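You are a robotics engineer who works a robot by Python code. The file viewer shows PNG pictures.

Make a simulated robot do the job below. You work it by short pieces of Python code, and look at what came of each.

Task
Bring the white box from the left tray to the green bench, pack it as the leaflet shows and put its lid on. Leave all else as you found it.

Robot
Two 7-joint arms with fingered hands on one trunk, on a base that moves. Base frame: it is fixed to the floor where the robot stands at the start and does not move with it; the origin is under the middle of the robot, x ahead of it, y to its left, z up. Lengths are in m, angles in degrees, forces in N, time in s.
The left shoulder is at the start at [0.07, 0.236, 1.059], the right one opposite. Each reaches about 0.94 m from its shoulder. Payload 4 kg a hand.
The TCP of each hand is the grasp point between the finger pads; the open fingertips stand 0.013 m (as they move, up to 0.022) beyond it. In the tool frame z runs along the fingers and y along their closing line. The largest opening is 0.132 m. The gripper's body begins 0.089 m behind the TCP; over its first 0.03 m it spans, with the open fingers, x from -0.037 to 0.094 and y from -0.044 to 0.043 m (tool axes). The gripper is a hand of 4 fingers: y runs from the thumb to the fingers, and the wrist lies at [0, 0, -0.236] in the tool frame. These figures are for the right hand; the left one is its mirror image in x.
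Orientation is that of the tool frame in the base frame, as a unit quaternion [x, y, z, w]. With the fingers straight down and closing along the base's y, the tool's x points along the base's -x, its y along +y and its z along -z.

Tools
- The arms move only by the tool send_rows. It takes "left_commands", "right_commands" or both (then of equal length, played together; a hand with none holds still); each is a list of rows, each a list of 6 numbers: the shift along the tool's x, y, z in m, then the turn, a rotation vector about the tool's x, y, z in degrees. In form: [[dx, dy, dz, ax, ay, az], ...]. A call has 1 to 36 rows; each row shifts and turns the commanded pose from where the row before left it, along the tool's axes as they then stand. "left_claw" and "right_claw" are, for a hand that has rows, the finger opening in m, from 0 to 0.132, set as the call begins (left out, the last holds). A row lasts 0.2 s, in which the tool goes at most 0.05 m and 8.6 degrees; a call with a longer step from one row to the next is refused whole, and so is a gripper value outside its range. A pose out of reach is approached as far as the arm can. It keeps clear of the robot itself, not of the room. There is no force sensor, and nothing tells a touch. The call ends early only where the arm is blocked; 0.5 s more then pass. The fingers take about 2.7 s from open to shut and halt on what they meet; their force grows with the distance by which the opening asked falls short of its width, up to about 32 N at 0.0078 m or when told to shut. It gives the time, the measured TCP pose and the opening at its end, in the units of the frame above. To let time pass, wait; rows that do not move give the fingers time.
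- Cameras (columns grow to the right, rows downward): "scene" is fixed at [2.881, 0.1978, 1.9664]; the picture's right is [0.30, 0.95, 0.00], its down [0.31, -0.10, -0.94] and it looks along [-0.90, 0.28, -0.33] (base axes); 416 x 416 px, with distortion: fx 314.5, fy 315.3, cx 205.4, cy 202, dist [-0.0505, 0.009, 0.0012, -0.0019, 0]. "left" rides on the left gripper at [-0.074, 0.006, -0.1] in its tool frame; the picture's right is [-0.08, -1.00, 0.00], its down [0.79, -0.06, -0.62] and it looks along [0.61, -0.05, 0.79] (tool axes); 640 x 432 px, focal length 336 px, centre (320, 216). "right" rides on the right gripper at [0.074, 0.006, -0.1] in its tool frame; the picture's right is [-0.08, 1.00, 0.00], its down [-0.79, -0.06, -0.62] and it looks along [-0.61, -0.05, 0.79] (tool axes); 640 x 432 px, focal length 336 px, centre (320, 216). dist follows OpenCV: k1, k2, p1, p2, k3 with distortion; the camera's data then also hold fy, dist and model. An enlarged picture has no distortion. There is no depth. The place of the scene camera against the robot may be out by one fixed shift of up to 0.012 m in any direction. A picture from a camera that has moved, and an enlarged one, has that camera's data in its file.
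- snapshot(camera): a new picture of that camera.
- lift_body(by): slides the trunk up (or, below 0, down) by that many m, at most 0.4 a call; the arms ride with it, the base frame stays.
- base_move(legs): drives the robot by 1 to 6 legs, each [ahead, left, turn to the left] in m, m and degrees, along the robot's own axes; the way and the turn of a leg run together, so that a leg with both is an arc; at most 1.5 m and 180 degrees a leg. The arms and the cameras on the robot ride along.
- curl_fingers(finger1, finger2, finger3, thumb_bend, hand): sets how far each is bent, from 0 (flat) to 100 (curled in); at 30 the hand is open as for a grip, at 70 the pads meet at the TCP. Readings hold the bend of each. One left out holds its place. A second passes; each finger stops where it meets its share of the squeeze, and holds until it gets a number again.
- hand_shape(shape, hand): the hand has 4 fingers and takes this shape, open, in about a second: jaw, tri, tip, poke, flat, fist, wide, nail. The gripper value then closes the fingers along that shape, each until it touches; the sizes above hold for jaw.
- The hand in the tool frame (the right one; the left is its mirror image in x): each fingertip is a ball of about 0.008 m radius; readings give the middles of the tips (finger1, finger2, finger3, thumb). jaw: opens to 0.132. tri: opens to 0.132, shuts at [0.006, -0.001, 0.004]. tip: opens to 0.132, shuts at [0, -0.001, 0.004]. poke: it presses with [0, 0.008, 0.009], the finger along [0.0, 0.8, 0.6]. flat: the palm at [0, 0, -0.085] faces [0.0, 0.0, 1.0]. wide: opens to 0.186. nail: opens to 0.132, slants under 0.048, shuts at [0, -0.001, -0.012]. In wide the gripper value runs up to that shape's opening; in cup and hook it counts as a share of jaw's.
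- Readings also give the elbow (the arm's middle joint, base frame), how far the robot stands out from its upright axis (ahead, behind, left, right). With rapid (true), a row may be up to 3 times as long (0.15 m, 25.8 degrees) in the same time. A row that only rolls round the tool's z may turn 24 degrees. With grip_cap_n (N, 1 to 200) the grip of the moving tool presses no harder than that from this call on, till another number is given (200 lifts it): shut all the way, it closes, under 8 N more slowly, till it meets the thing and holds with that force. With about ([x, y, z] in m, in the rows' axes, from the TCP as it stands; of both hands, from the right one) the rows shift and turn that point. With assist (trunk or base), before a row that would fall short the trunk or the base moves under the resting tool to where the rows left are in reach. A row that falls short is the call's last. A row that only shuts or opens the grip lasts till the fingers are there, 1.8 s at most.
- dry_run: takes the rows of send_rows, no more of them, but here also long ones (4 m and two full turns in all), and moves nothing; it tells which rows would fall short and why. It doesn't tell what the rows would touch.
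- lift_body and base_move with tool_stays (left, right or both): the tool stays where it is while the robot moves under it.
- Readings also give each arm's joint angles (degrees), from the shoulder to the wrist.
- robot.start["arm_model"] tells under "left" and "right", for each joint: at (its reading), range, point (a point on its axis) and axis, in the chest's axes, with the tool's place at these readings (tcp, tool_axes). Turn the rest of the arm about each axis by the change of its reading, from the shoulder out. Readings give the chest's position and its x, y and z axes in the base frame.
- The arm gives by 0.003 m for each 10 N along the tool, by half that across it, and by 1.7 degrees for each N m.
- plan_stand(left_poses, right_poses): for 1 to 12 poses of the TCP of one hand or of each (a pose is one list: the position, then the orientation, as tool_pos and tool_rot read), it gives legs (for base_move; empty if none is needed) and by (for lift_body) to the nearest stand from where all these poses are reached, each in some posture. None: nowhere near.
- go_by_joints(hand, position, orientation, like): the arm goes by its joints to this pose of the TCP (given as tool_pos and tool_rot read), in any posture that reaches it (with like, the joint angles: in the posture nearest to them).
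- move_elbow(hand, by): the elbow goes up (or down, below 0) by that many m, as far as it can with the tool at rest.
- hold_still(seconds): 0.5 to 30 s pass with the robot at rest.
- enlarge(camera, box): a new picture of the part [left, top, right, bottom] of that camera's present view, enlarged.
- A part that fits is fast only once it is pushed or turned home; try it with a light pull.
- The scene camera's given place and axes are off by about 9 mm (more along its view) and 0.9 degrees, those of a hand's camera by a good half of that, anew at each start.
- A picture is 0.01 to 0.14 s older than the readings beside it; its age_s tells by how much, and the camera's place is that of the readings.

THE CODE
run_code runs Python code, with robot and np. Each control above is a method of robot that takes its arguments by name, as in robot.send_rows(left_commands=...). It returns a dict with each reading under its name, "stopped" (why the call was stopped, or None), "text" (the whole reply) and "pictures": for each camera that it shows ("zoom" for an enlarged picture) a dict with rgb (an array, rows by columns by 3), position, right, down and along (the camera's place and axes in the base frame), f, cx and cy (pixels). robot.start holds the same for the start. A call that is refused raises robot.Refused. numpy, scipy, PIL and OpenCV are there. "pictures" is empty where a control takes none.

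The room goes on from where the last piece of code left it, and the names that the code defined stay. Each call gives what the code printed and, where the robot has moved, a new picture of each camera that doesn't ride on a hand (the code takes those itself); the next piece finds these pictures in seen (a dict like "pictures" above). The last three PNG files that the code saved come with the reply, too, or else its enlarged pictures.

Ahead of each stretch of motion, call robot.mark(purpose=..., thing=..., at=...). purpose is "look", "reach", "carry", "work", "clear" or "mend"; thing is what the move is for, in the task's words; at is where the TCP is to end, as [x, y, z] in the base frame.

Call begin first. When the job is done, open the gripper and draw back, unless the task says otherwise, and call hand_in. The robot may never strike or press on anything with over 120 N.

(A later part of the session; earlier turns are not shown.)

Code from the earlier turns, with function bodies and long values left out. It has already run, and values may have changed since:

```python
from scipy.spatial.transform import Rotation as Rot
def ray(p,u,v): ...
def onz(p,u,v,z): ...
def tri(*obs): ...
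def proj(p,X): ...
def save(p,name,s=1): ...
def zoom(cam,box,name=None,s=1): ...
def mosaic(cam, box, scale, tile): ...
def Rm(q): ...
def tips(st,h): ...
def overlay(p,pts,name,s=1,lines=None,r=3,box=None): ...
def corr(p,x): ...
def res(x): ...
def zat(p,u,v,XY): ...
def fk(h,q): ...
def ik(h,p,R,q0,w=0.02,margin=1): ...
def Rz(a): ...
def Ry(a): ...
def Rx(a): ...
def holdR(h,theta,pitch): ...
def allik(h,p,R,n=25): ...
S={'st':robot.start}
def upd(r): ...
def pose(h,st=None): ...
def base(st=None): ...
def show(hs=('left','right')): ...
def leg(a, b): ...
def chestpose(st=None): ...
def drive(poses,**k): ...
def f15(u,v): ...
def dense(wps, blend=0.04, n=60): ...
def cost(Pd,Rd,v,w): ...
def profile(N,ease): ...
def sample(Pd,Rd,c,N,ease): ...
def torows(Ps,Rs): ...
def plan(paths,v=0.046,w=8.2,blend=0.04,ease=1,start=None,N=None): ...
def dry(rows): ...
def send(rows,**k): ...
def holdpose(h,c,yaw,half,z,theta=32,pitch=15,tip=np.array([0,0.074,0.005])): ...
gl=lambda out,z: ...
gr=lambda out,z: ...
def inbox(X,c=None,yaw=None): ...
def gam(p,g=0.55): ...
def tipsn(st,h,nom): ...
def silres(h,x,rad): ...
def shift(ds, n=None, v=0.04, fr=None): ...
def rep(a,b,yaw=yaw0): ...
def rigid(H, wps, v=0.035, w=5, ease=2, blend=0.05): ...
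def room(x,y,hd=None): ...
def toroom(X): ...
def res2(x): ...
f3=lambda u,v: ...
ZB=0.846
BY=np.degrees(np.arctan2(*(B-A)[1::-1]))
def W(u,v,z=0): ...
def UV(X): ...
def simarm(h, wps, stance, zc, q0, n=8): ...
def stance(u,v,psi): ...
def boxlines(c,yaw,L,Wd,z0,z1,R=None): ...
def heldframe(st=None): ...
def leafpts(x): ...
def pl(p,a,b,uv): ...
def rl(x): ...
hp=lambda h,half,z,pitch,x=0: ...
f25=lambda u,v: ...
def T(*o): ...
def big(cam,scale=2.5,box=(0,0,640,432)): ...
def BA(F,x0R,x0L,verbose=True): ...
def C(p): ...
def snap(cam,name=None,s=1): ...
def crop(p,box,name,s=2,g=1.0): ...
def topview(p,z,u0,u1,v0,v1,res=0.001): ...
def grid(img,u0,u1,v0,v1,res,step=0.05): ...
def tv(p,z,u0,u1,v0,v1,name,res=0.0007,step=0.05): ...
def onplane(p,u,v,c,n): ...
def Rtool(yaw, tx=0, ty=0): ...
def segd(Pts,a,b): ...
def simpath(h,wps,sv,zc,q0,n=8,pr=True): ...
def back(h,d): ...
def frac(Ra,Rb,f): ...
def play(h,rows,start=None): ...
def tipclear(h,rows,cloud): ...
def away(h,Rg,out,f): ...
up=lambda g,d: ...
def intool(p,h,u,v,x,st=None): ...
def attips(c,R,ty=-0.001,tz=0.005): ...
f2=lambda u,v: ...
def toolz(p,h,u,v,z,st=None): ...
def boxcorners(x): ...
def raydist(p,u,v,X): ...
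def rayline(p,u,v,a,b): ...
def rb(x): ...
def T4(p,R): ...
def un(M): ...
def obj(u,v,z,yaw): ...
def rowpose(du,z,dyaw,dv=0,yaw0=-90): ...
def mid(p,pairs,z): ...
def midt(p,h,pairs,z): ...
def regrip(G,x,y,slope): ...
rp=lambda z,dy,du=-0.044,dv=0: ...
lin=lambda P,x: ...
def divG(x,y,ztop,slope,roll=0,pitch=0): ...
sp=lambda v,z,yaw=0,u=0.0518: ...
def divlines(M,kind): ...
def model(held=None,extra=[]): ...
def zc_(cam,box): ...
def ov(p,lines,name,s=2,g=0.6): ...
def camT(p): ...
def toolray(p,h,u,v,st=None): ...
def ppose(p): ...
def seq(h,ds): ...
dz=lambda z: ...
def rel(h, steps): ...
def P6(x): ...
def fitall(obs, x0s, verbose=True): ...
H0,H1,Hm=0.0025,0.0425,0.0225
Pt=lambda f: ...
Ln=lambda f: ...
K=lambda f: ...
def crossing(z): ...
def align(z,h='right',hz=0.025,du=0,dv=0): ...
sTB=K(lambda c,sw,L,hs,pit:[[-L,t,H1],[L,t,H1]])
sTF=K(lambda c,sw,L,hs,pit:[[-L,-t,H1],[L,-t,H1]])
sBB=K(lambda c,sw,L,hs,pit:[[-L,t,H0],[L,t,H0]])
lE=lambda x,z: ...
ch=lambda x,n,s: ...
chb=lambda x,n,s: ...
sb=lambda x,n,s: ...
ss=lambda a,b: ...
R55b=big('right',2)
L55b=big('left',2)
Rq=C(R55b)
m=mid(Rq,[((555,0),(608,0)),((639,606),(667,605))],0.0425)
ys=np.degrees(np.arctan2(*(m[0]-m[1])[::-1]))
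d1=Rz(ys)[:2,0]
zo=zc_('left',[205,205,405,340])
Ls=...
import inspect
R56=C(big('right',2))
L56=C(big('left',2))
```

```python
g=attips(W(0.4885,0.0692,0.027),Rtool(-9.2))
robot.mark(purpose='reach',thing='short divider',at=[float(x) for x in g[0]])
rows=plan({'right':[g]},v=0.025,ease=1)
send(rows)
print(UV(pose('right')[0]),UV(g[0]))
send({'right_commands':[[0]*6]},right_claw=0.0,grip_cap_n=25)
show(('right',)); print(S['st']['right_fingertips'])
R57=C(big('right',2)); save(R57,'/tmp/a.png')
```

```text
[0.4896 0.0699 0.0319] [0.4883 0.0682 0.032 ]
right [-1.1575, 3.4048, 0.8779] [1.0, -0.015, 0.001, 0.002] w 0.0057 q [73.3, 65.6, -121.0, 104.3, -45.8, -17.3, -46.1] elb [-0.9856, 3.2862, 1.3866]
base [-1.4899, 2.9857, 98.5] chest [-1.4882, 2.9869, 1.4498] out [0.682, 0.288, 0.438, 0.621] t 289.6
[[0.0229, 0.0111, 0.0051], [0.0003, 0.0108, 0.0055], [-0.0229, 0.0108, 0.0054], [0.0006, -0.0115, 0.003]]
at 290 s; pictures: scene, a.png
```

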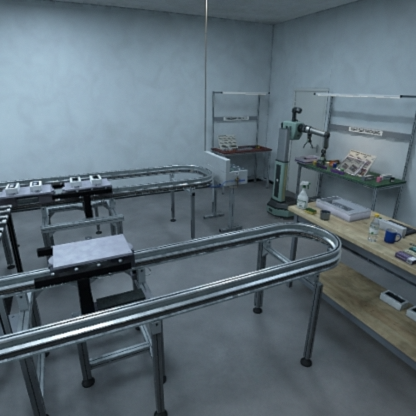

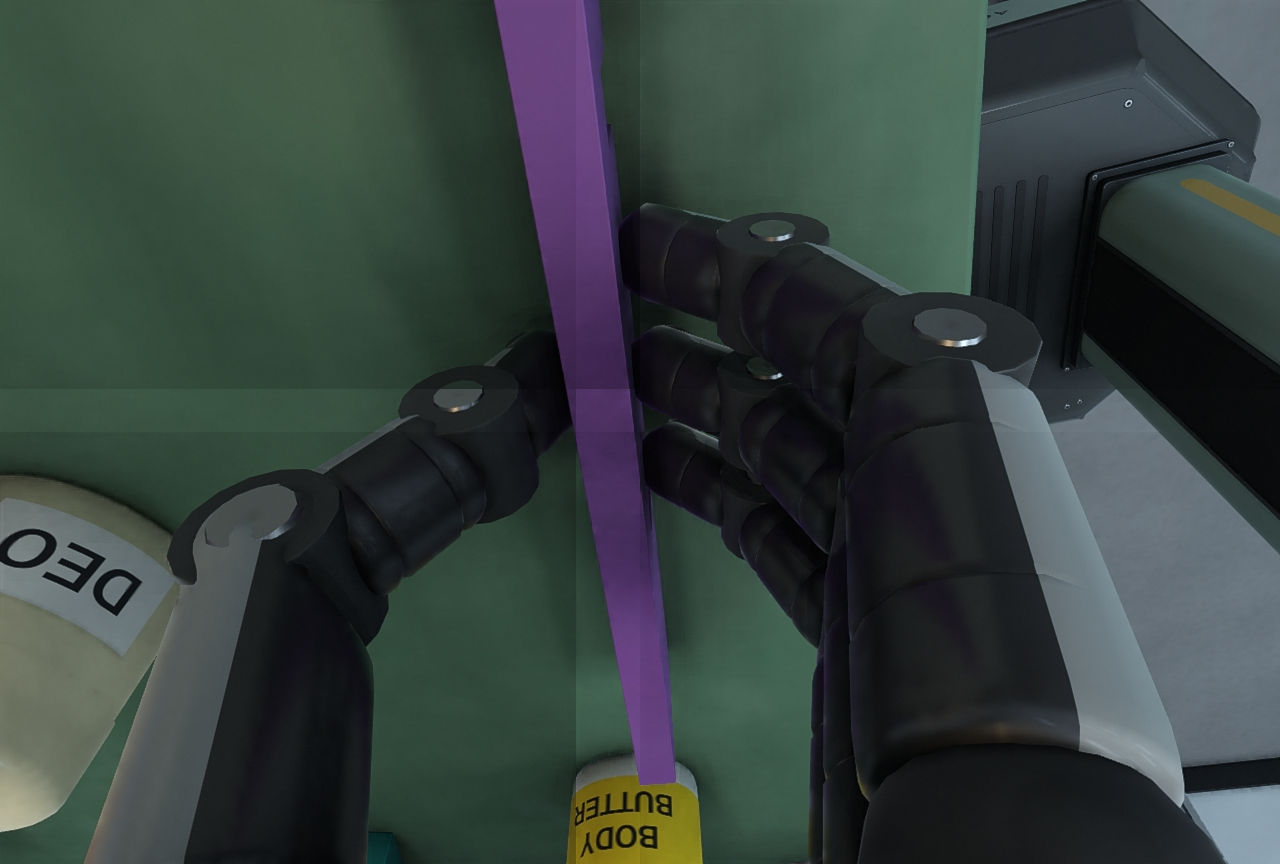

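```python
def edges_row(p,y,x0,x1):
    im=np.asarray(p['rgb']).astype(float)[y-1:y+2,x0:x1].mean(0)
    return im
for y in (5,100,200,600,700,775):
    r=edges_row(R57,y,480,700); pur=(r[:,0]-r[:,1]); 
    idx=np.where(pur>15)[0]; print(y,480+idx.min(),480+idx.max(), [int(x) for x in r[idx.max()-24:idx.max()+2,0]])
crop(R57,(470,0,720,300),'/tmp/a.png',3,0.7); crop(R57,(560,480,720,820),'/tmp/b.png',3,0.7)
```

```text
5 495 594 [104, 105, 105, 105, 104, 105, 113, 112, 112, 111, 113, 110, 115, 110, 86, 79, 78, 77, 77, 76, 73, 73, 72, 71, 70, 68]
100 512 600 [110, 110, 109, 109, 109, 110, 110, 109, 109, 109, 110, 110, 110, 109, 110, 109, 107, 112, 111, 86, 72, 71, 71, 71, 69, 67]
200 531 609 [100, 100, 99, 99, 100, 100, 100, 101, 100, 101, 100, 100, 101, 101, 100, 100, 101, 100, 100, 99, 104, 98, 71, 65, 64, 63]
600 606 660 [88, 88, 89, 88, 86, 86, 85, 84, 84, 83, 81, 81, 82, 81, 81, 82, 81, 82, 78, 77, 77, 77, 77, 77, 75, 71]
700 625 669 [98, 99, 99, 99, 99, 100, 99, 98, 98, 99, 99, 98, 99, 99, 99, 98, 98, 99, 98, 98, 97, 88, 83, 82, 81, 75]
775 638 674 [102, 102, 101, 100, 100, 100, 100, 100, 100, 100, 99, 100, 100, 101, 100, 101, 101, 102, 102, 102, 101, 102, 101, 100, 95, 82]
at 290 s; pictures: a.png, b.png
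```

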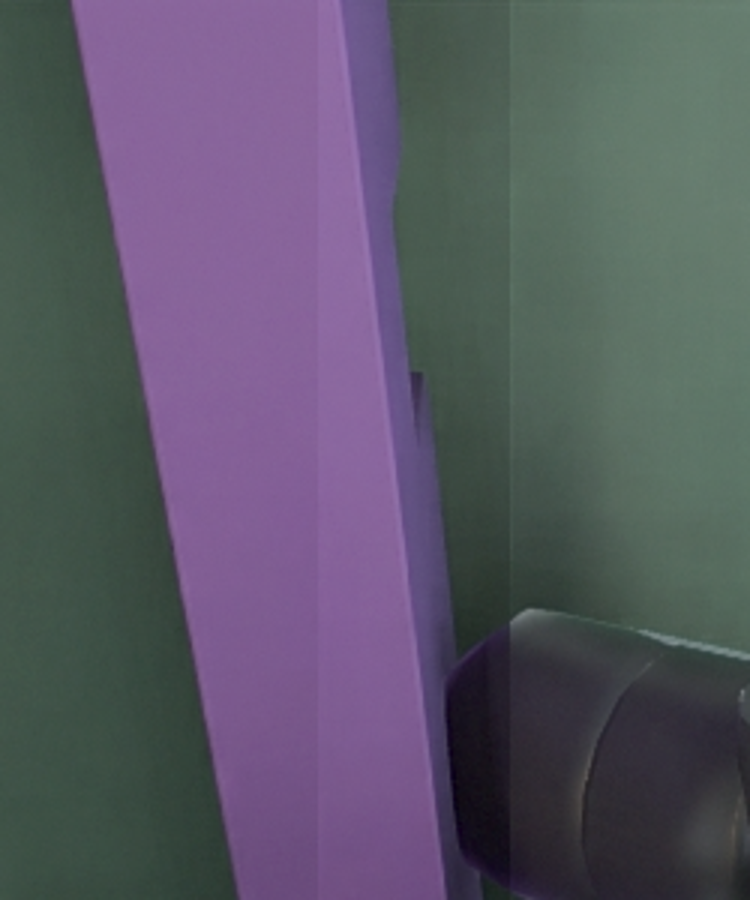

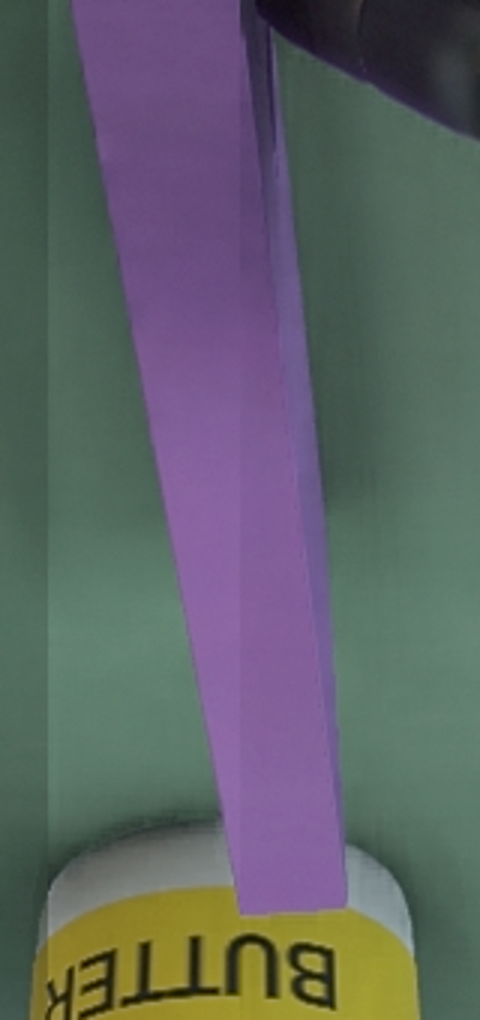

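```python
zt=UV(pose('right')[0])[2]-0.0425
pairs=[((494.5,5),(583.5,5)),((511.5,100),(594.5,100)),((530.5,200),(606.5,200)),((624.5,700),(665.5,700)),((639.7,784),(675.3,782.5))]
m,wd=midt(R57,'right',pairs,zt); print(zt,m,wd)
sl,ic=np.polyfit(m[:,0],m[:,1],1); print(sl,ic,'centre x',m[-1,0]+0.123)
def heldlines(Gm,h='right'): return divlines(T4(*pose(h))@np.linalg.inv(Gm),'short')
for k,roll in enumerate((0,2)):
    Gt=divG(m[-1,0]+0.123,ic,zt,sl,roll,0)
    q=dict(R57); q['rgb']=gam(R57,0.7); overlay(q,[],'/tmp/%s.png'%'ab'[k],2,lines=heldlines(Gt),box=(470,0,720,500))
print(Gt)
```

```text
-0.010600000000000075 [[ 0.0619 -0.0025]
 [ 0.0517 -0.0025]
 [ 0.0391 -0.0023]
 [-0.0866 -0.0009]
 [-0.1308 -0.0004]] [np.float64(0.0104), np.float64(0.0105), np.float64(0.0105), np.float64(0.0103), np.float64(0.0104)]
-0.011147383150657652 -0.0018740557492407162 centre x -0.007767956489003469
[[ 0.9999 -0.0111  0.      0.0077]
 [-0.0111 -0.9993 -0.0349 -0.0023]
 [ 0.0004  0.0349 -0.9994  0.032 ]
 [ 0.      0.      0.      1.    ]]
at 290 s; pictures: a.png, b.png
```

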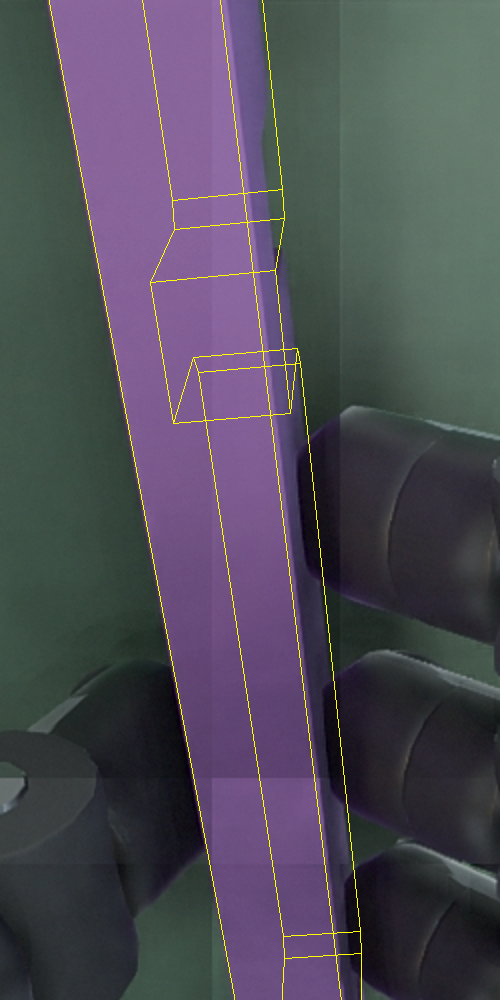

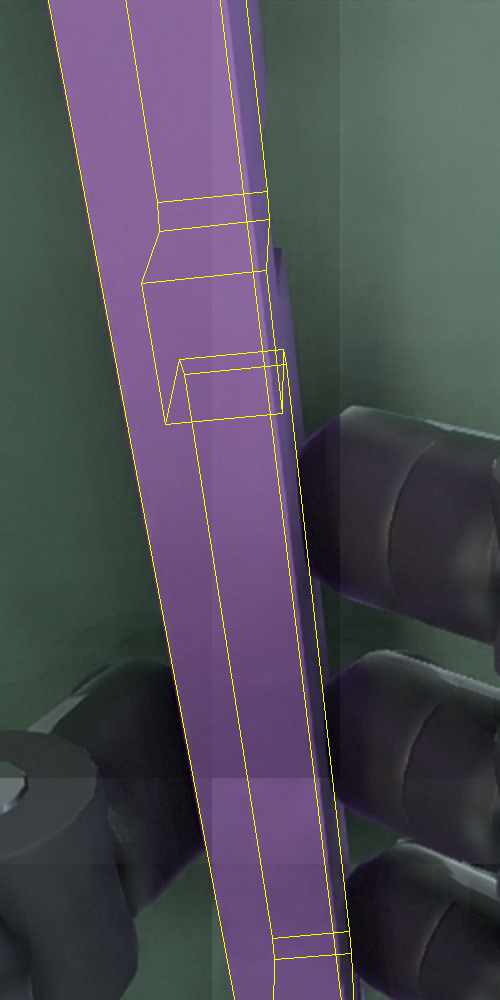

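```python
G=divG(-0.0015,ic,-0.0112,sl,0.5,0)
def sp(v,z,yaw=0,u=0.053): return un(obj(u,v,z-0.0025,yaw)@G)   # z = bottom of divider
p0,R0=pose('right')
wps=[(p0+dz(0.07),R0),sp(0.09,0.115,-11,0.38),sp(0.143,0.115,-15,0.10),sp(0.143,0.098,-15),sp(0.143,0.072,-14),sp(0.143,0.054,0)]
robot.mark(purpose='carry',thing='short divider',at=[float(x) for x in sp(0.143,0.006)[0]])
rows=plan({'right':wps},v=0.04,w=6,blend=[0.04,0.05,0.03,0.012,0.006],ease=2)
for p,R in play('right',rows):
    M=T4(p,R)@np.linalg.inv(G); print(UV((M@[-0.125,0,0.0025,1])[:3]).round(3),UV((M@[0.125,0,0.0025,1])[:3]).round(3))
dry(rows)
```

```text
[0.365 0.092 0.003] [0.612 0.053 0.003]
[0.365 0.092 0.016] [0.612 0.053 0.016]
[0.365 0.092 0.042] [0.612 0.053 0.043]
[0.348 0.095 0.076] [0.595 0.055 0.077]
[0.313 0.102 0.093] [0.56  0.059 0.093]
[0.277 0.11  0.106] [0.523 0.064 0.106]
[0.239 0.118 0.113] [0.484 0.069 0.113]
[0.201 0.126 0.115] [0.446 0.075 0.115]
[0.163 0.135 0.115] [0.407 0.081 0.115]
[0.124 0.143 0.115] [0.368 0.087 0.115]
[0.086 0.152 0.115] [0.329 0.094 0.115]
[0.048 0.16  0.115] [0.29  0.1   0.115]
[0.009 0.169 0.115] [0.251 0.106 0.115]
[-0.029  0.175  0.111] [0.212 0.11  0.111]
[-0.065  0.175  0.096] [0.177 0.111 0.096]
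[-0.069  0.169  0.069] [0.175 0.117 0.069]
[-0.071  0.156  0.062] [0.177 0.13  0.062]
[-0.072  0.147  0.057] [0.178 0.139 0.057]
[-0.072  0.143  0.054] [0.178 0.143 0.054]
18 rows: every row is in reach
right fingertips at the last pose, as now bent (base frame): [[-1.575, 3.405, 0.925], [-1.598, 3.402, 0.925], [-1.62, 3.399, 0.925], [-1.601, 3.425, 0.927]]
at 290 s; pictures: scene
```

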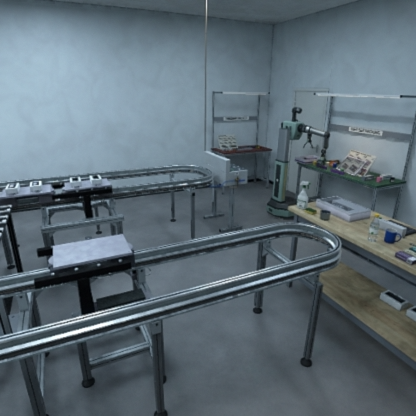

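```python
wps=[(p0+dz(0.07),R0),sp(0.09,0.115,-11,0.38),sp(0.143,0.115,-15,0.09),sp(0.143,0.090,-15)]
rows=plan({'right':wps},v=0.04,w=6,blend=[0.04,0.05,0.03],ease=2)
send(rows); show(('right',)); print(S['st']['right_fingertips'])
def model2(held=True,seated=(0,)):
    Ls=divlines(obj(0.0095,0.2147,0.0035,90),'long')+divlines(obj(0.0975,0.2147,0.0035,90),'long')
    c=boxcorners([0.0528,0.2158,0,0.4212,0.258,0.08]); Ls.append([c[k] for k in('fl','fr','br','bl','fl')])
    if held: Ls+=heldlines(G)
    return Ls
R58=C(big('right',2)); L58=C(big('left',2))
ov(R58,model2(),'/tmp/a.png',1); ov(L58,model2(),'/tmp/b.png',1)
M=T4(*pose('right'))@np.linalg.inv(G); print(UV(M[:3,3]))
```

```text
right [-1.5987, 3.4143, 0.9677] [0.998, -0.064, 0.002, 0.0] w 0.0053 q [80.9, 1.7, -109.3, 87.4, -70.1, -8.4, 11.7] elb [-1.3351, 3.4208, 1.3846]
base [-1.4899, 2.9857, 98.5] chest [-1.4906, 2.9876, 1.4493] out [0.682, 0.288, 0.441, 0.302] t 293.8
[[0.0229, 0.0111, 0.0051], [0.0001, 0.0098, 0.0049], [-0.0233, 0.0105, 0.0056], [-0.0001, -0.0113, 0.0033]]
[0.0533 0.1426 0.0904]
at 294 s; pictures: scene, a.png, b.png
```

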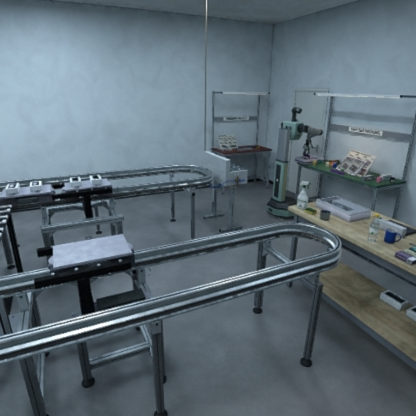

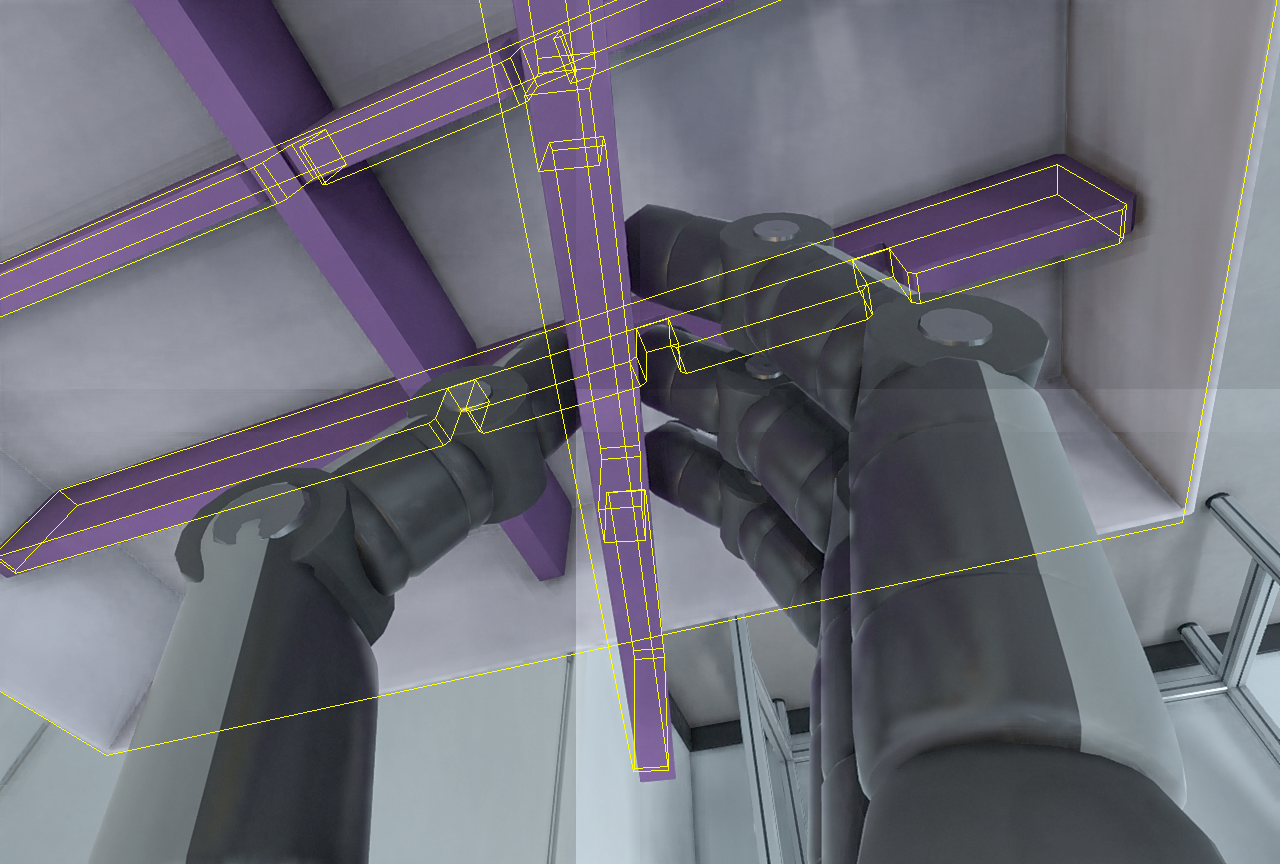

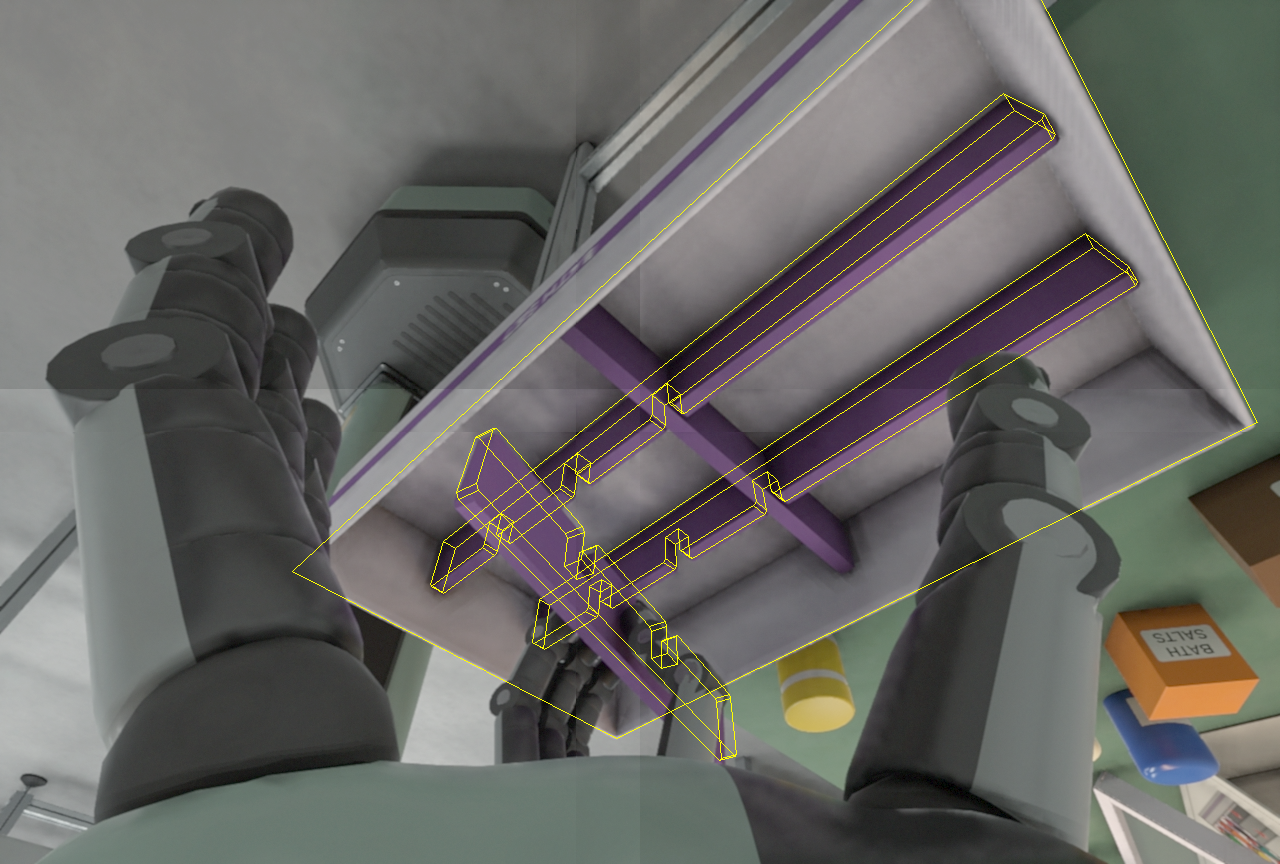

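```python
La=zc_('left',[205,205,385,390]); 
print(np.asarray(La['rgb']).shape)
ov(La,[], '/tmp/a.png',2); ov(La,model2(),'/tmp/b.png',2)
```

```text
(432, 640, 3)
at 294 s; pictures: a.png, b.png
```

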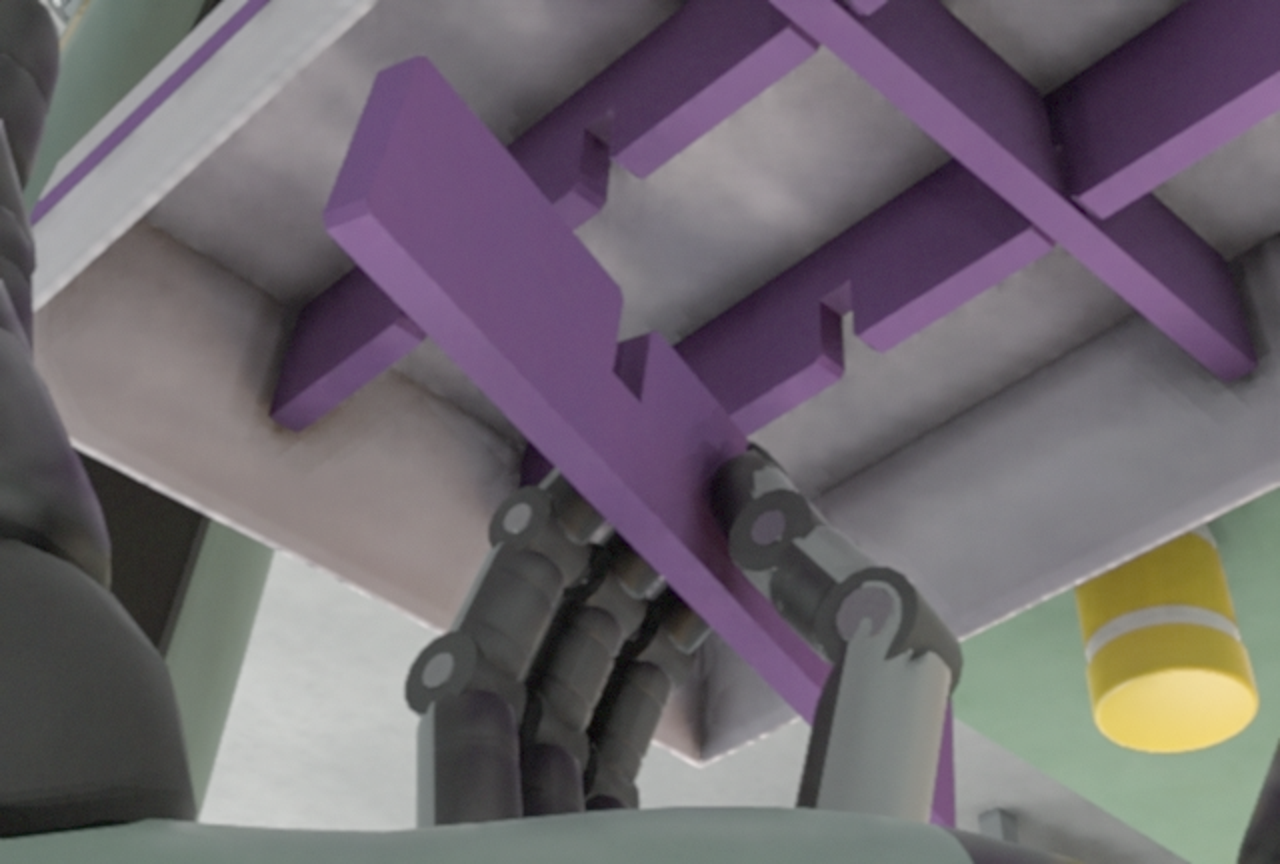

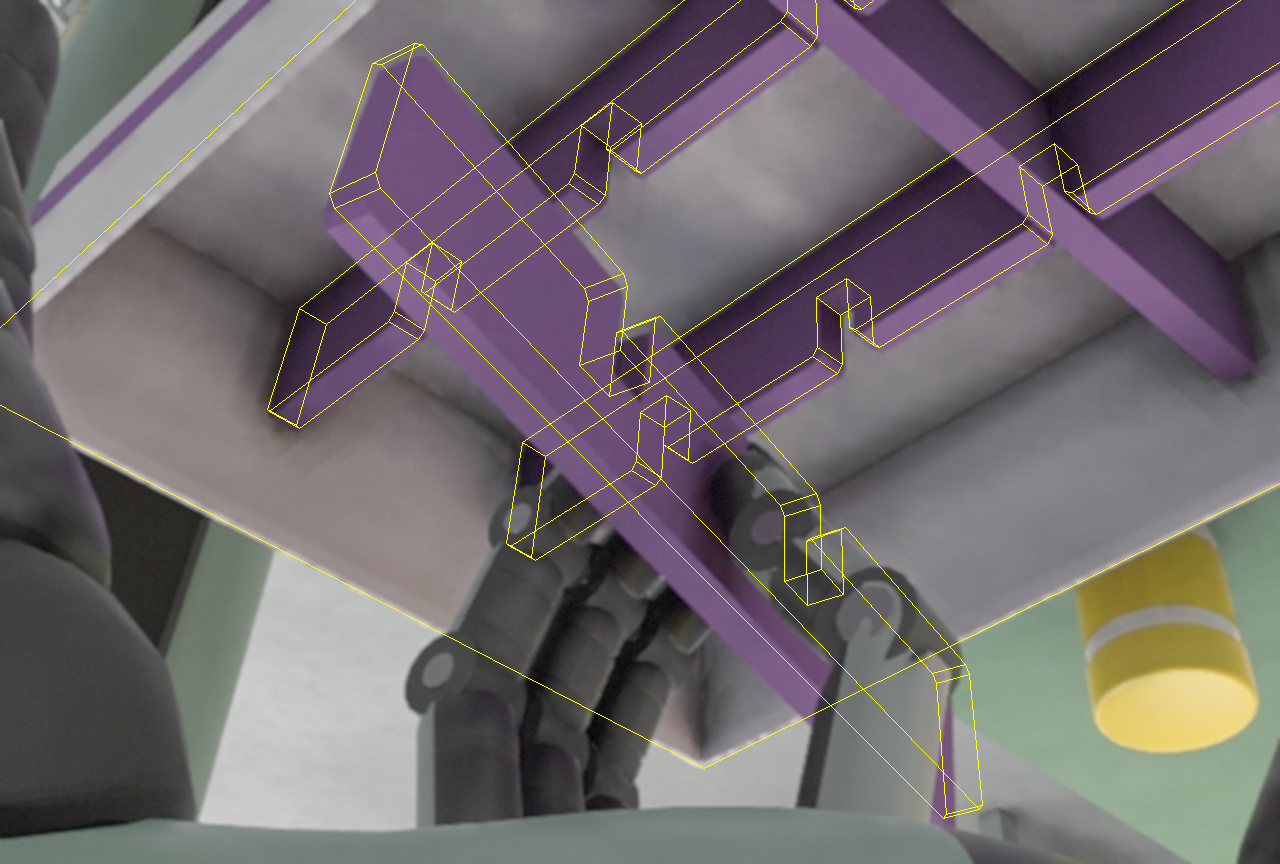

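```python
Ra=zc_('right',[110,0,370,176]); Rb=zc_('right',[330,40,600,222])
ov(Ra,[], '/tmp/a.png',2); ov(Rb,[],'/tmp/b.png',2)
crop(La,(270,50,460,220),'/tmp/c.png',6,0.6)
```

```text
at 294 s; pictures: a.png, b.png, c.png
```

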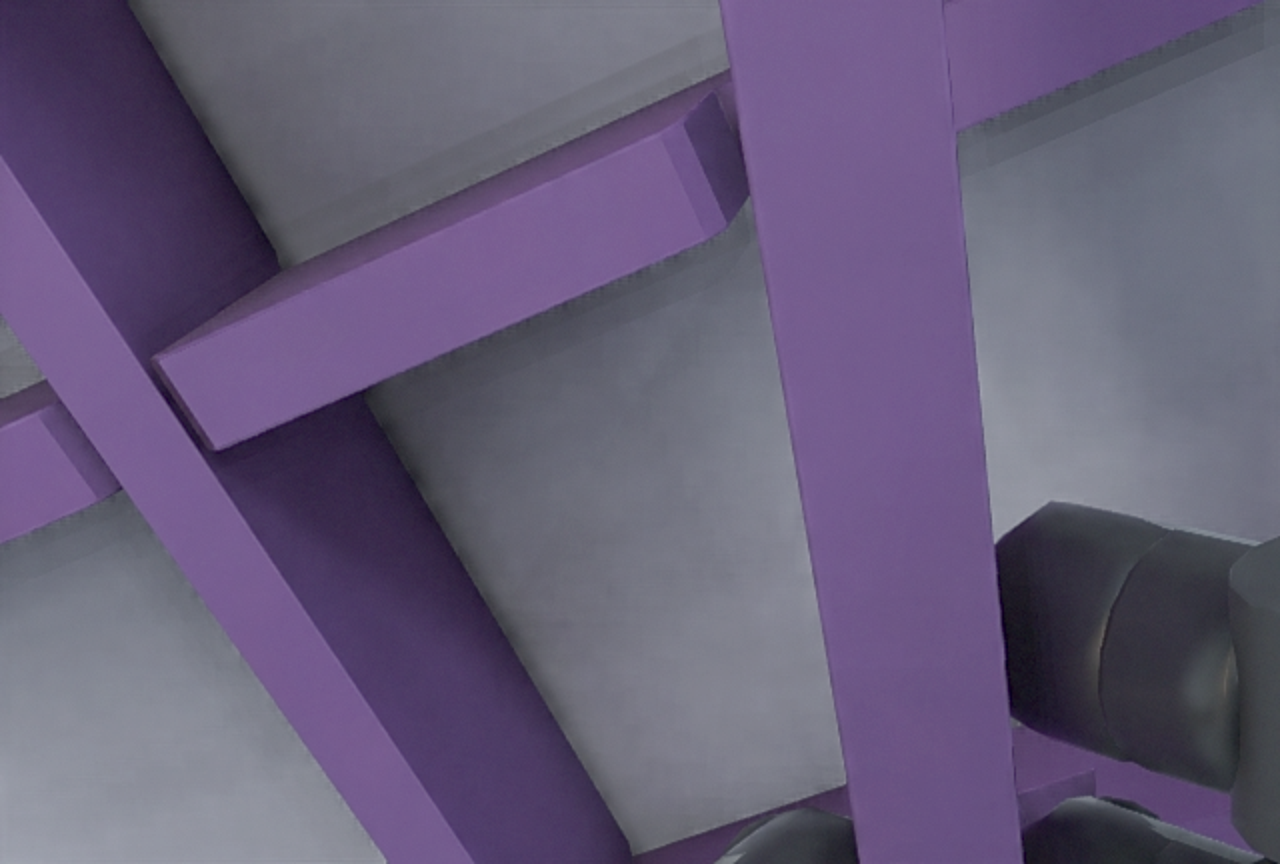

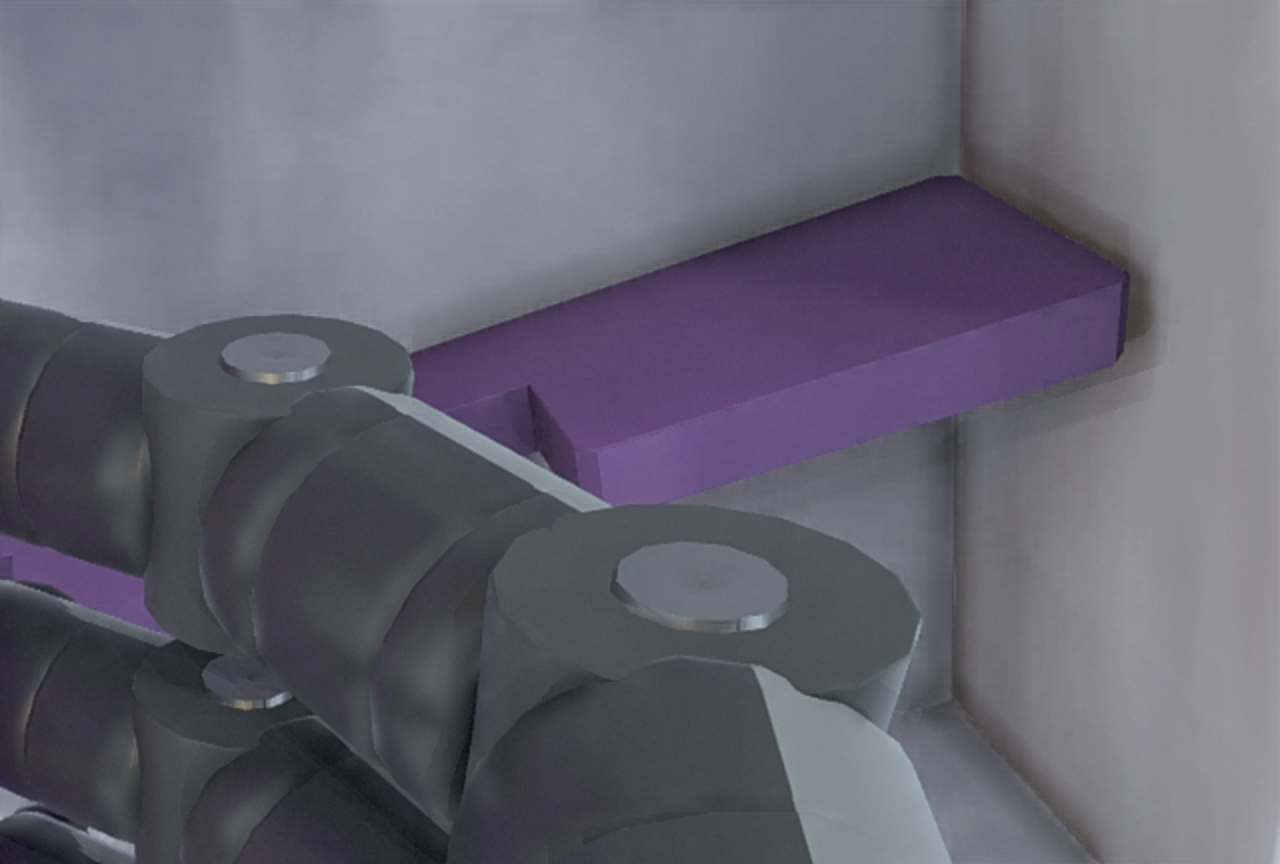

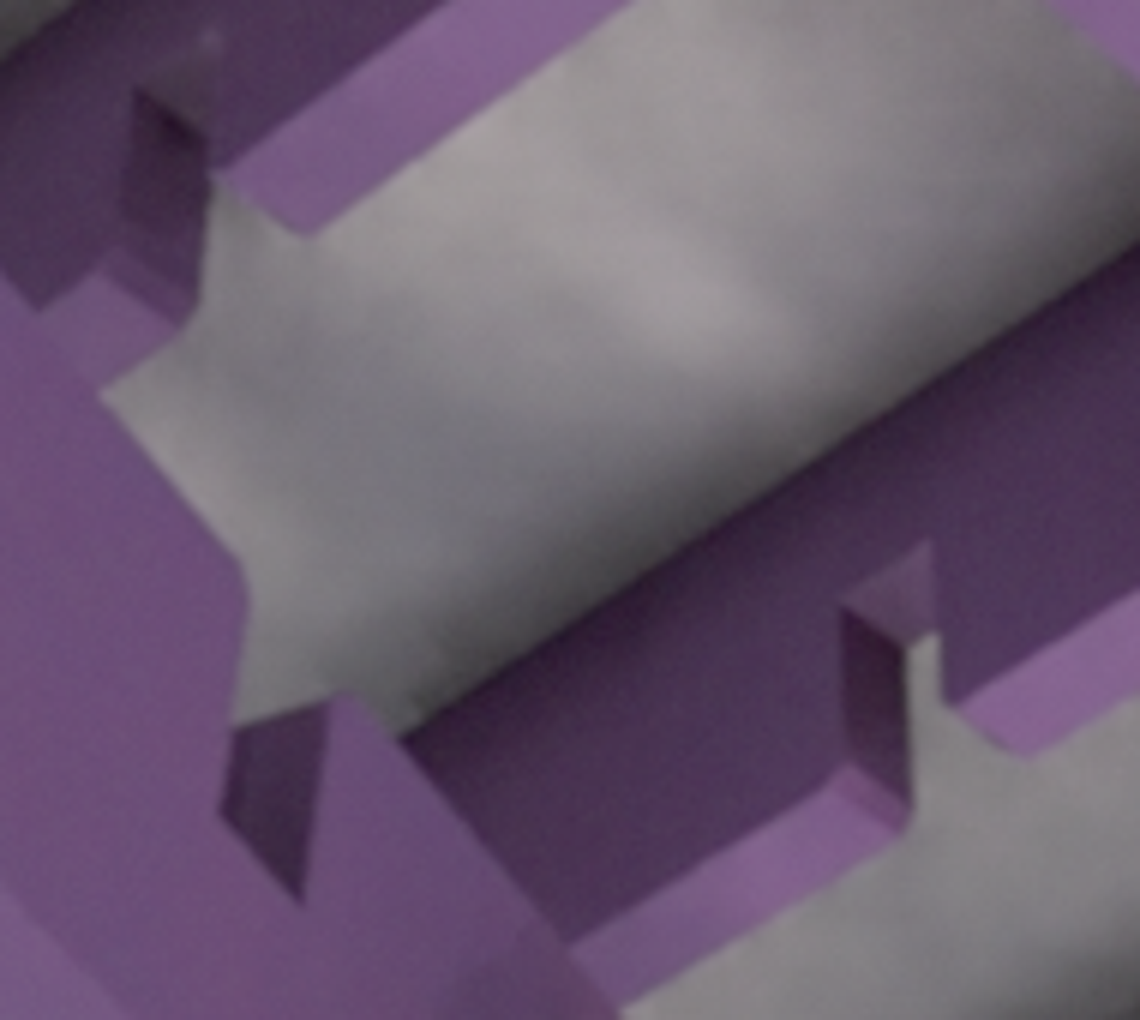

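```python
t=0.005; H1=0.0425
sP=lambda f:K(f)
obs=[(La,(585,130),'o','p',sb(-t,1,-1)),(La,(611,112.7),'o','p',sb(-t,1,1)),(La,(573.3,190),'o','p',ch(-t,1,-1)),(La,(600.7,209.3),'o','p',ch(t,1,-1)),(La,(606.7,201),'o','p',chb(t,1,-1)),(La,(643.3,179.3),'o','p',ch(t,1,1)),(La,(616,159.3),'o','p',ch(-t,1,1)),
(La,(820.3,301.7),'i','p',sb(-t,1,-1)),(La,(850,280.7),'i','p',sb(-t,1,1)),(La,(840.7,316.7),'i','p',sb(t,1,-1)),(La,(816.7,363.3),'i','p',ch(-t,1,-1)),(La,(840,378.3),'i','p',ch(t,1,-1)),(La,(882.7,353.3),'i','p',ch(t,1,1)),(La,(859.3,337.7),'i','p',ch(-t,1,1)),
(La,(613.3,370.7),'s','p',ss(-1,-1)),(La,(640.7,402),'s','p',ss(-1,1)),(La,(620,286.7),'s','p',K(lambda c,sw,L,hs,pit:[-hs-sw-c,t,H0])),(La,(657.3,330.7),'s','p',K(lambda c,sw,L,hs,pit:[-hs+sw+c,t,H0])),
(La,(372,214),'s','p',K(lambda c,sw,L,hs,pit:[-L+c,t,H1])),(La,(327,227),'s','p',K(lambda c,sw,L,hs,pit:[-L+c,-t,H1])),(La,(832,668),'s','l',sTB),(La,(812,722),'s','l',sTF),(La,(430,60),'s','l',sBB),(La,(748,440),'s','l',sBB),
(Ra,(722,5),'s','l',sTB),(Ra,(858,860),'s','l',sTB),(Ra,(944,5),'s','l',sTF),(Ra,(1022,850),'s','l',sTF),
(Ra,(155,360),'i','p',ch(t,0,-1)),(Ra,(215,450),'i','p',ch(-t,0,-1)),(Ra,(662,133),'i','p',ch(t,1,1)),(Ra,(705,238),'i','p',ch(-t,1,1)),(Ra,(683,122),'i','p',chb(t,1,1)),(Ra,(726,228),'i','p',chb(-t,1,1)),(Ra,(37,410),'i','p',ch(t,0,1)),(Ra,(100,500),'i','p',ch(-t,0,1)),(Ra,(1255,5),'i','l',lE(-t,H1)),
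(Rb,(529,385),'o','p',sb(t,2,-1)),(Rb,(598,450),'o','p',ch(t,2,-1)),(Rb,(1120,283),'o','l',lE(t,H1)),(Rb,(1116,362),'o','l',lE(-t,H1)),(Rb,(680,498),'o','l',lE(-t,H1)),(Rb,(415,352),'o','l',lE(t,H0)),(Rb,(935,177),'o','l',lE(t,H0))]
i2=lambda u,v:(2*u+.5,2*v+.5)
R58['cam']='right';La['cam']='left';Ra['cam']='right';Rb['cam']='right'
r=edges_row(R58,775,600,700); idx=np.where(r[:,0]-r[:,1]>10)[0]; print(600+idx.min(),600+idx.max())
col=np.asarray(R58['rgb']).astype(float)[760:800,655:660].mean(1); print(760+np.where(col[:,0]-col[:,1]>10)[0].max())
obs+=[(R58,i2(639.7,780.7),'s','p',K(lambda c,sw,L,hs,pit:[-L+c,t,H1])),(R58,i2(675.3,779),'s','p',K(lambda c,sw,L,hs,pit:[-L+c,-t,H1]))]
M=T4(*pose('right'))@np.linalg.inv(G)
x0=np.r_[UV(M[:3,3]),Rot.from_matrix(Rz(-BY)@M[:3,:3]).as_euler('xyz',degrees=True)]; print(x0)
S['li']=np.array([0.0975,0.2153]);S['lo']=np.array([0.0095,0.2153])
z=fitall(obs,x0)
Gn=np.linalg.inv(P6(z[:6]))@T4(*pose('right')); print(Gn)
```

```text
640 674
779
[  0.0533   0.1426   0.0904   0.5121  -0.2289 -14.5986]
short [0.0544 0.1397 0.0921] [  4.062    0.0117 -15.6904] inner [0.0992 0.215  0.3031] outer [ 0.0117  0.2147 -0.3381]
cam [-0.2476  0.5468  0.7511] [ 0.0003 -0.0019  0.0013] dims [0.0021 0.0054 0.1249 0.044  0.0723]
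[ 0.1  1.3  2.9 -3.6 -1.4 -1.   1.1  1.1  1.4 -0.5 -0.   0.7 -2.5 -1.4 -0.2  0.8 -1.5  3.4  4.   3.5 -0.3 -2.4  1.5  0.1 -0.4 -0.3 -2.  -2.7  0.2 -1.2 -0.1
 -2.2  1.1  2.4 -0.5  0.3  0.3 -1.6 -0.   1.  16.2 -0.9  2.7 -1.2  0.1  0.6 -0.3 -0.3  0.3 -1.3  0.8 -0.1 -1.9  0.2  0.1  1.1 -1.1 -0.2  0.5  0.2 -0.5 -0.
  0.1 -0.1 -0.6  1.2  0.5  0.4 -2.2  1.   0.3  1.4 -1.5 -2.1 -0.4  1.1 -0.4 -1.2 -1.   2.2  3.   0.2 -1.3  0.9  0.6 -0.7  0.1 -0.6 -0.1  0.  -0.9  0.1 -0.3
  0.2  0.7  0.  -0.2  0.3 -0.1  0.4 -0.1]
[[ 1.      0.0079  0.0042 -0.0004]
 [ 0.0082 -0.9975 -0.0705  0.0023]
 [ 0.0036  0.0706 -0.9975  0.0295]
 [ 0.      0.      0.      1.    ]]
at 294 s; pictures: none, as the robot has not moved
```

```python
obs2=[o for o in obs if not (o[0] is La and o[1]==(748,440))]
eB=K(lambda c,sw,L,hs,pit:[[-L,t,H0],[-L,t,H1]]); eF=K(lambda c,sw,L,hs,pit:[[-L,-t,H0],[-L,-t,H1]])
obs2+=[(La,(324,212),'s','l',eF),(La,(378,73),'s','l',eF),(La,(955,810),'s','l',K(lambda c,sw,L,hs,pit:[[L,t,H0],[L,t,H1]]))]
z=fitall(obs2,x0)
def fitlines(z):
    Ls=divlines(P6(z[:6]),'short')
    for k in(6,9): Ls+=divlines(obj(z[k],z[k+1]-0.0006,0.0035,90+z[k+2]),'long')
    return Ls
ov(La,fitlines(z),'/tmp/a.png',2)
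Gn=np.linalg.inv(P6(z[:6]))@T4(*pose('right')); print(Gn)
```

```text
short [0.0539 0.14   0.092 ] [  4.5763   0.1625 -15.8195] inner [0.0993 0.215  0.21  ] outer [ 0.0118  0.2147 -0.4016]
cam [-0.2749  0.3906  0.7781] [ 0.0008 -0.002   0.0012] dims [0.0021 0.0054 0.1244 0.0437 0.0723]
[ 0.1  1.2  2.9 -3.7 -1.3 -1.1  1.1  1.   1.4 -0.6 -0.1  0.7 -2.5 -1.4 -0.3  0.9 -1.6  3.6  3.8  3.7 -0.3 -2.4  1.4  0.2 -0.5 -0.1 -2.1 -2.6  0.1 -1.5 -0.3
 -2.6  1.6  1.9 -0.2 -0.4  0.4 -0.9  0.1  1.3 16.7 -0.7  1.8  0.4  0.8 -0.2 -0.2  0.3 -1.2  0.7 -0.1 -2.1  0.3 -0.1  1.1 -1.3 -0.1  0.3  0.3 -0.3 -0.1  0.3
 -0.1 -0.5  1.5  0.4  0.5 -2.3  1.   0.3  1.4 -1.5 -2.1 -0.5  1.3 -0.5 -1.2  0.4  0.1 -0.9 -1.1  1.6  3.1  0.6 -1.3  0.8  0.4 -0.8  0.1 -0.6 -0.6 -0.9 -0.8
  0.1 -0.3  0.2  0.8  0.1 -0.2  0.4 -0.1  0.5 -0.1]
[[ 0.9999  0.0102  0.0068  0.0001]
 [ 0.0107 -0.9968 -0.0795  0.0024]
 [ 0.006   0.0796 -0.9968  0.0297]
 [ 0.      0.      0.      1.    ]]
at 294 s; pictures: a.png
```

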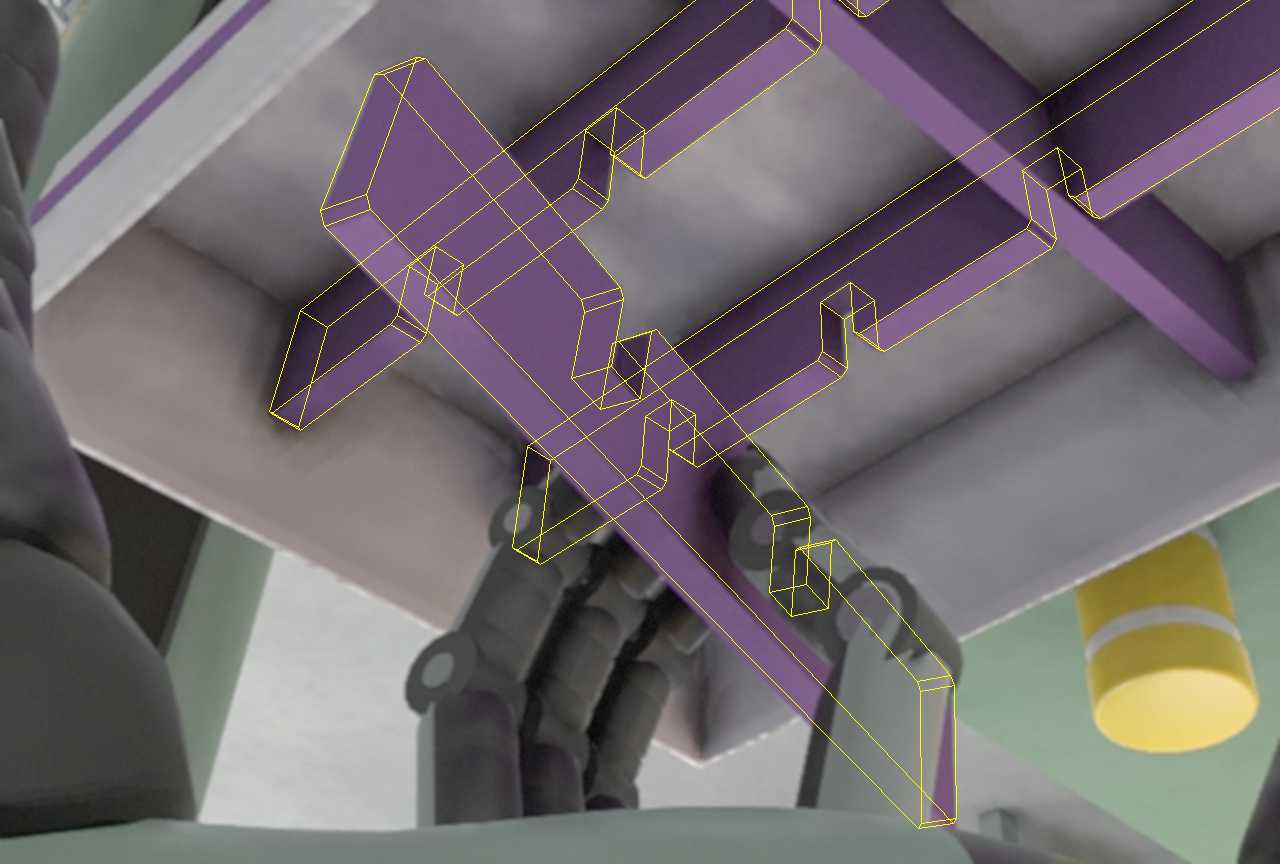

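```python
G=Gn.copy()
uc=0.055; v2=0.1426
wps=[sp(v2,0.073,-13,uc),sp(v2,0.052,0,uc)]
rows=plan({'right':wps},v=0.012,w=5,blend=0.006,ease=1)
for p,R in play('right',rows):
    M=T4(p,R)@np.linalg.inv(G); print(UV((M@[-0.125,0,0.0025,1])[:3]).round(3),UV((M@[0.125,0,0.0025,1])[:3]).round(3))
send(rows); show(('right',))
M=T4(*pose('right'))@np.linalg.inv(G)
x0=np.r_[UV(M[:3,3]),Rot.from_matrix(Rz(-BY)@M[:3,:3]).as_euler('xyz',degrees=True)]; print(x0)
La=zc_('left',[235,195,415,350]); Ra=zc_('right',[180,0,440,176]); R59=C(big('right',2))
zz_=z.copy(); zz_[:6]=x0
ov(La,[],'/tmp/a.png',2); ov(La,fitlines(zz_),'/tmp/b.png',2); ov(R59,[],'/tmp/c.png',1)
```

```text
[-0.066  0.174  0.095] [0.174 0.106 0.094]
[-0.067  0.173  0.089] [0.175 0.108 0.089]
[-0.067  0.172  0.079] [0.176 0.112 0.079]
[-0.068  0.167  0.07 ] [0.178 0.118 0.07 ]
[-0.069  0.157  0.063] [0.179 0.128 0.063]
[-0.07   0.147  0.056] [0.18  0.138 0.056]
[-0.07   0.143  0.052] [0.18  0.143 0.052]
right [-1.6001, 3.4183, 0.9232] [0.997, 0.071, 0.004, 0.041] w 0.0053 q [78.0, -1.0, -114.4, 77.0, -64.6, -2.1, -10.7] elb [-1.349, 3.4149, 1.3653]
base [-1.4899, 2.9857, 98.5] chest [-1.4909, 2.9877, 1.4493] out [0.683, 0.288, 0.442, 0.3] t 295.3
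[ 0.053   0.1417  0.0476 -0.1577  0.2185 -0.3594]
at 295 s; pictures: scene, a.png, b.png, c.png
```

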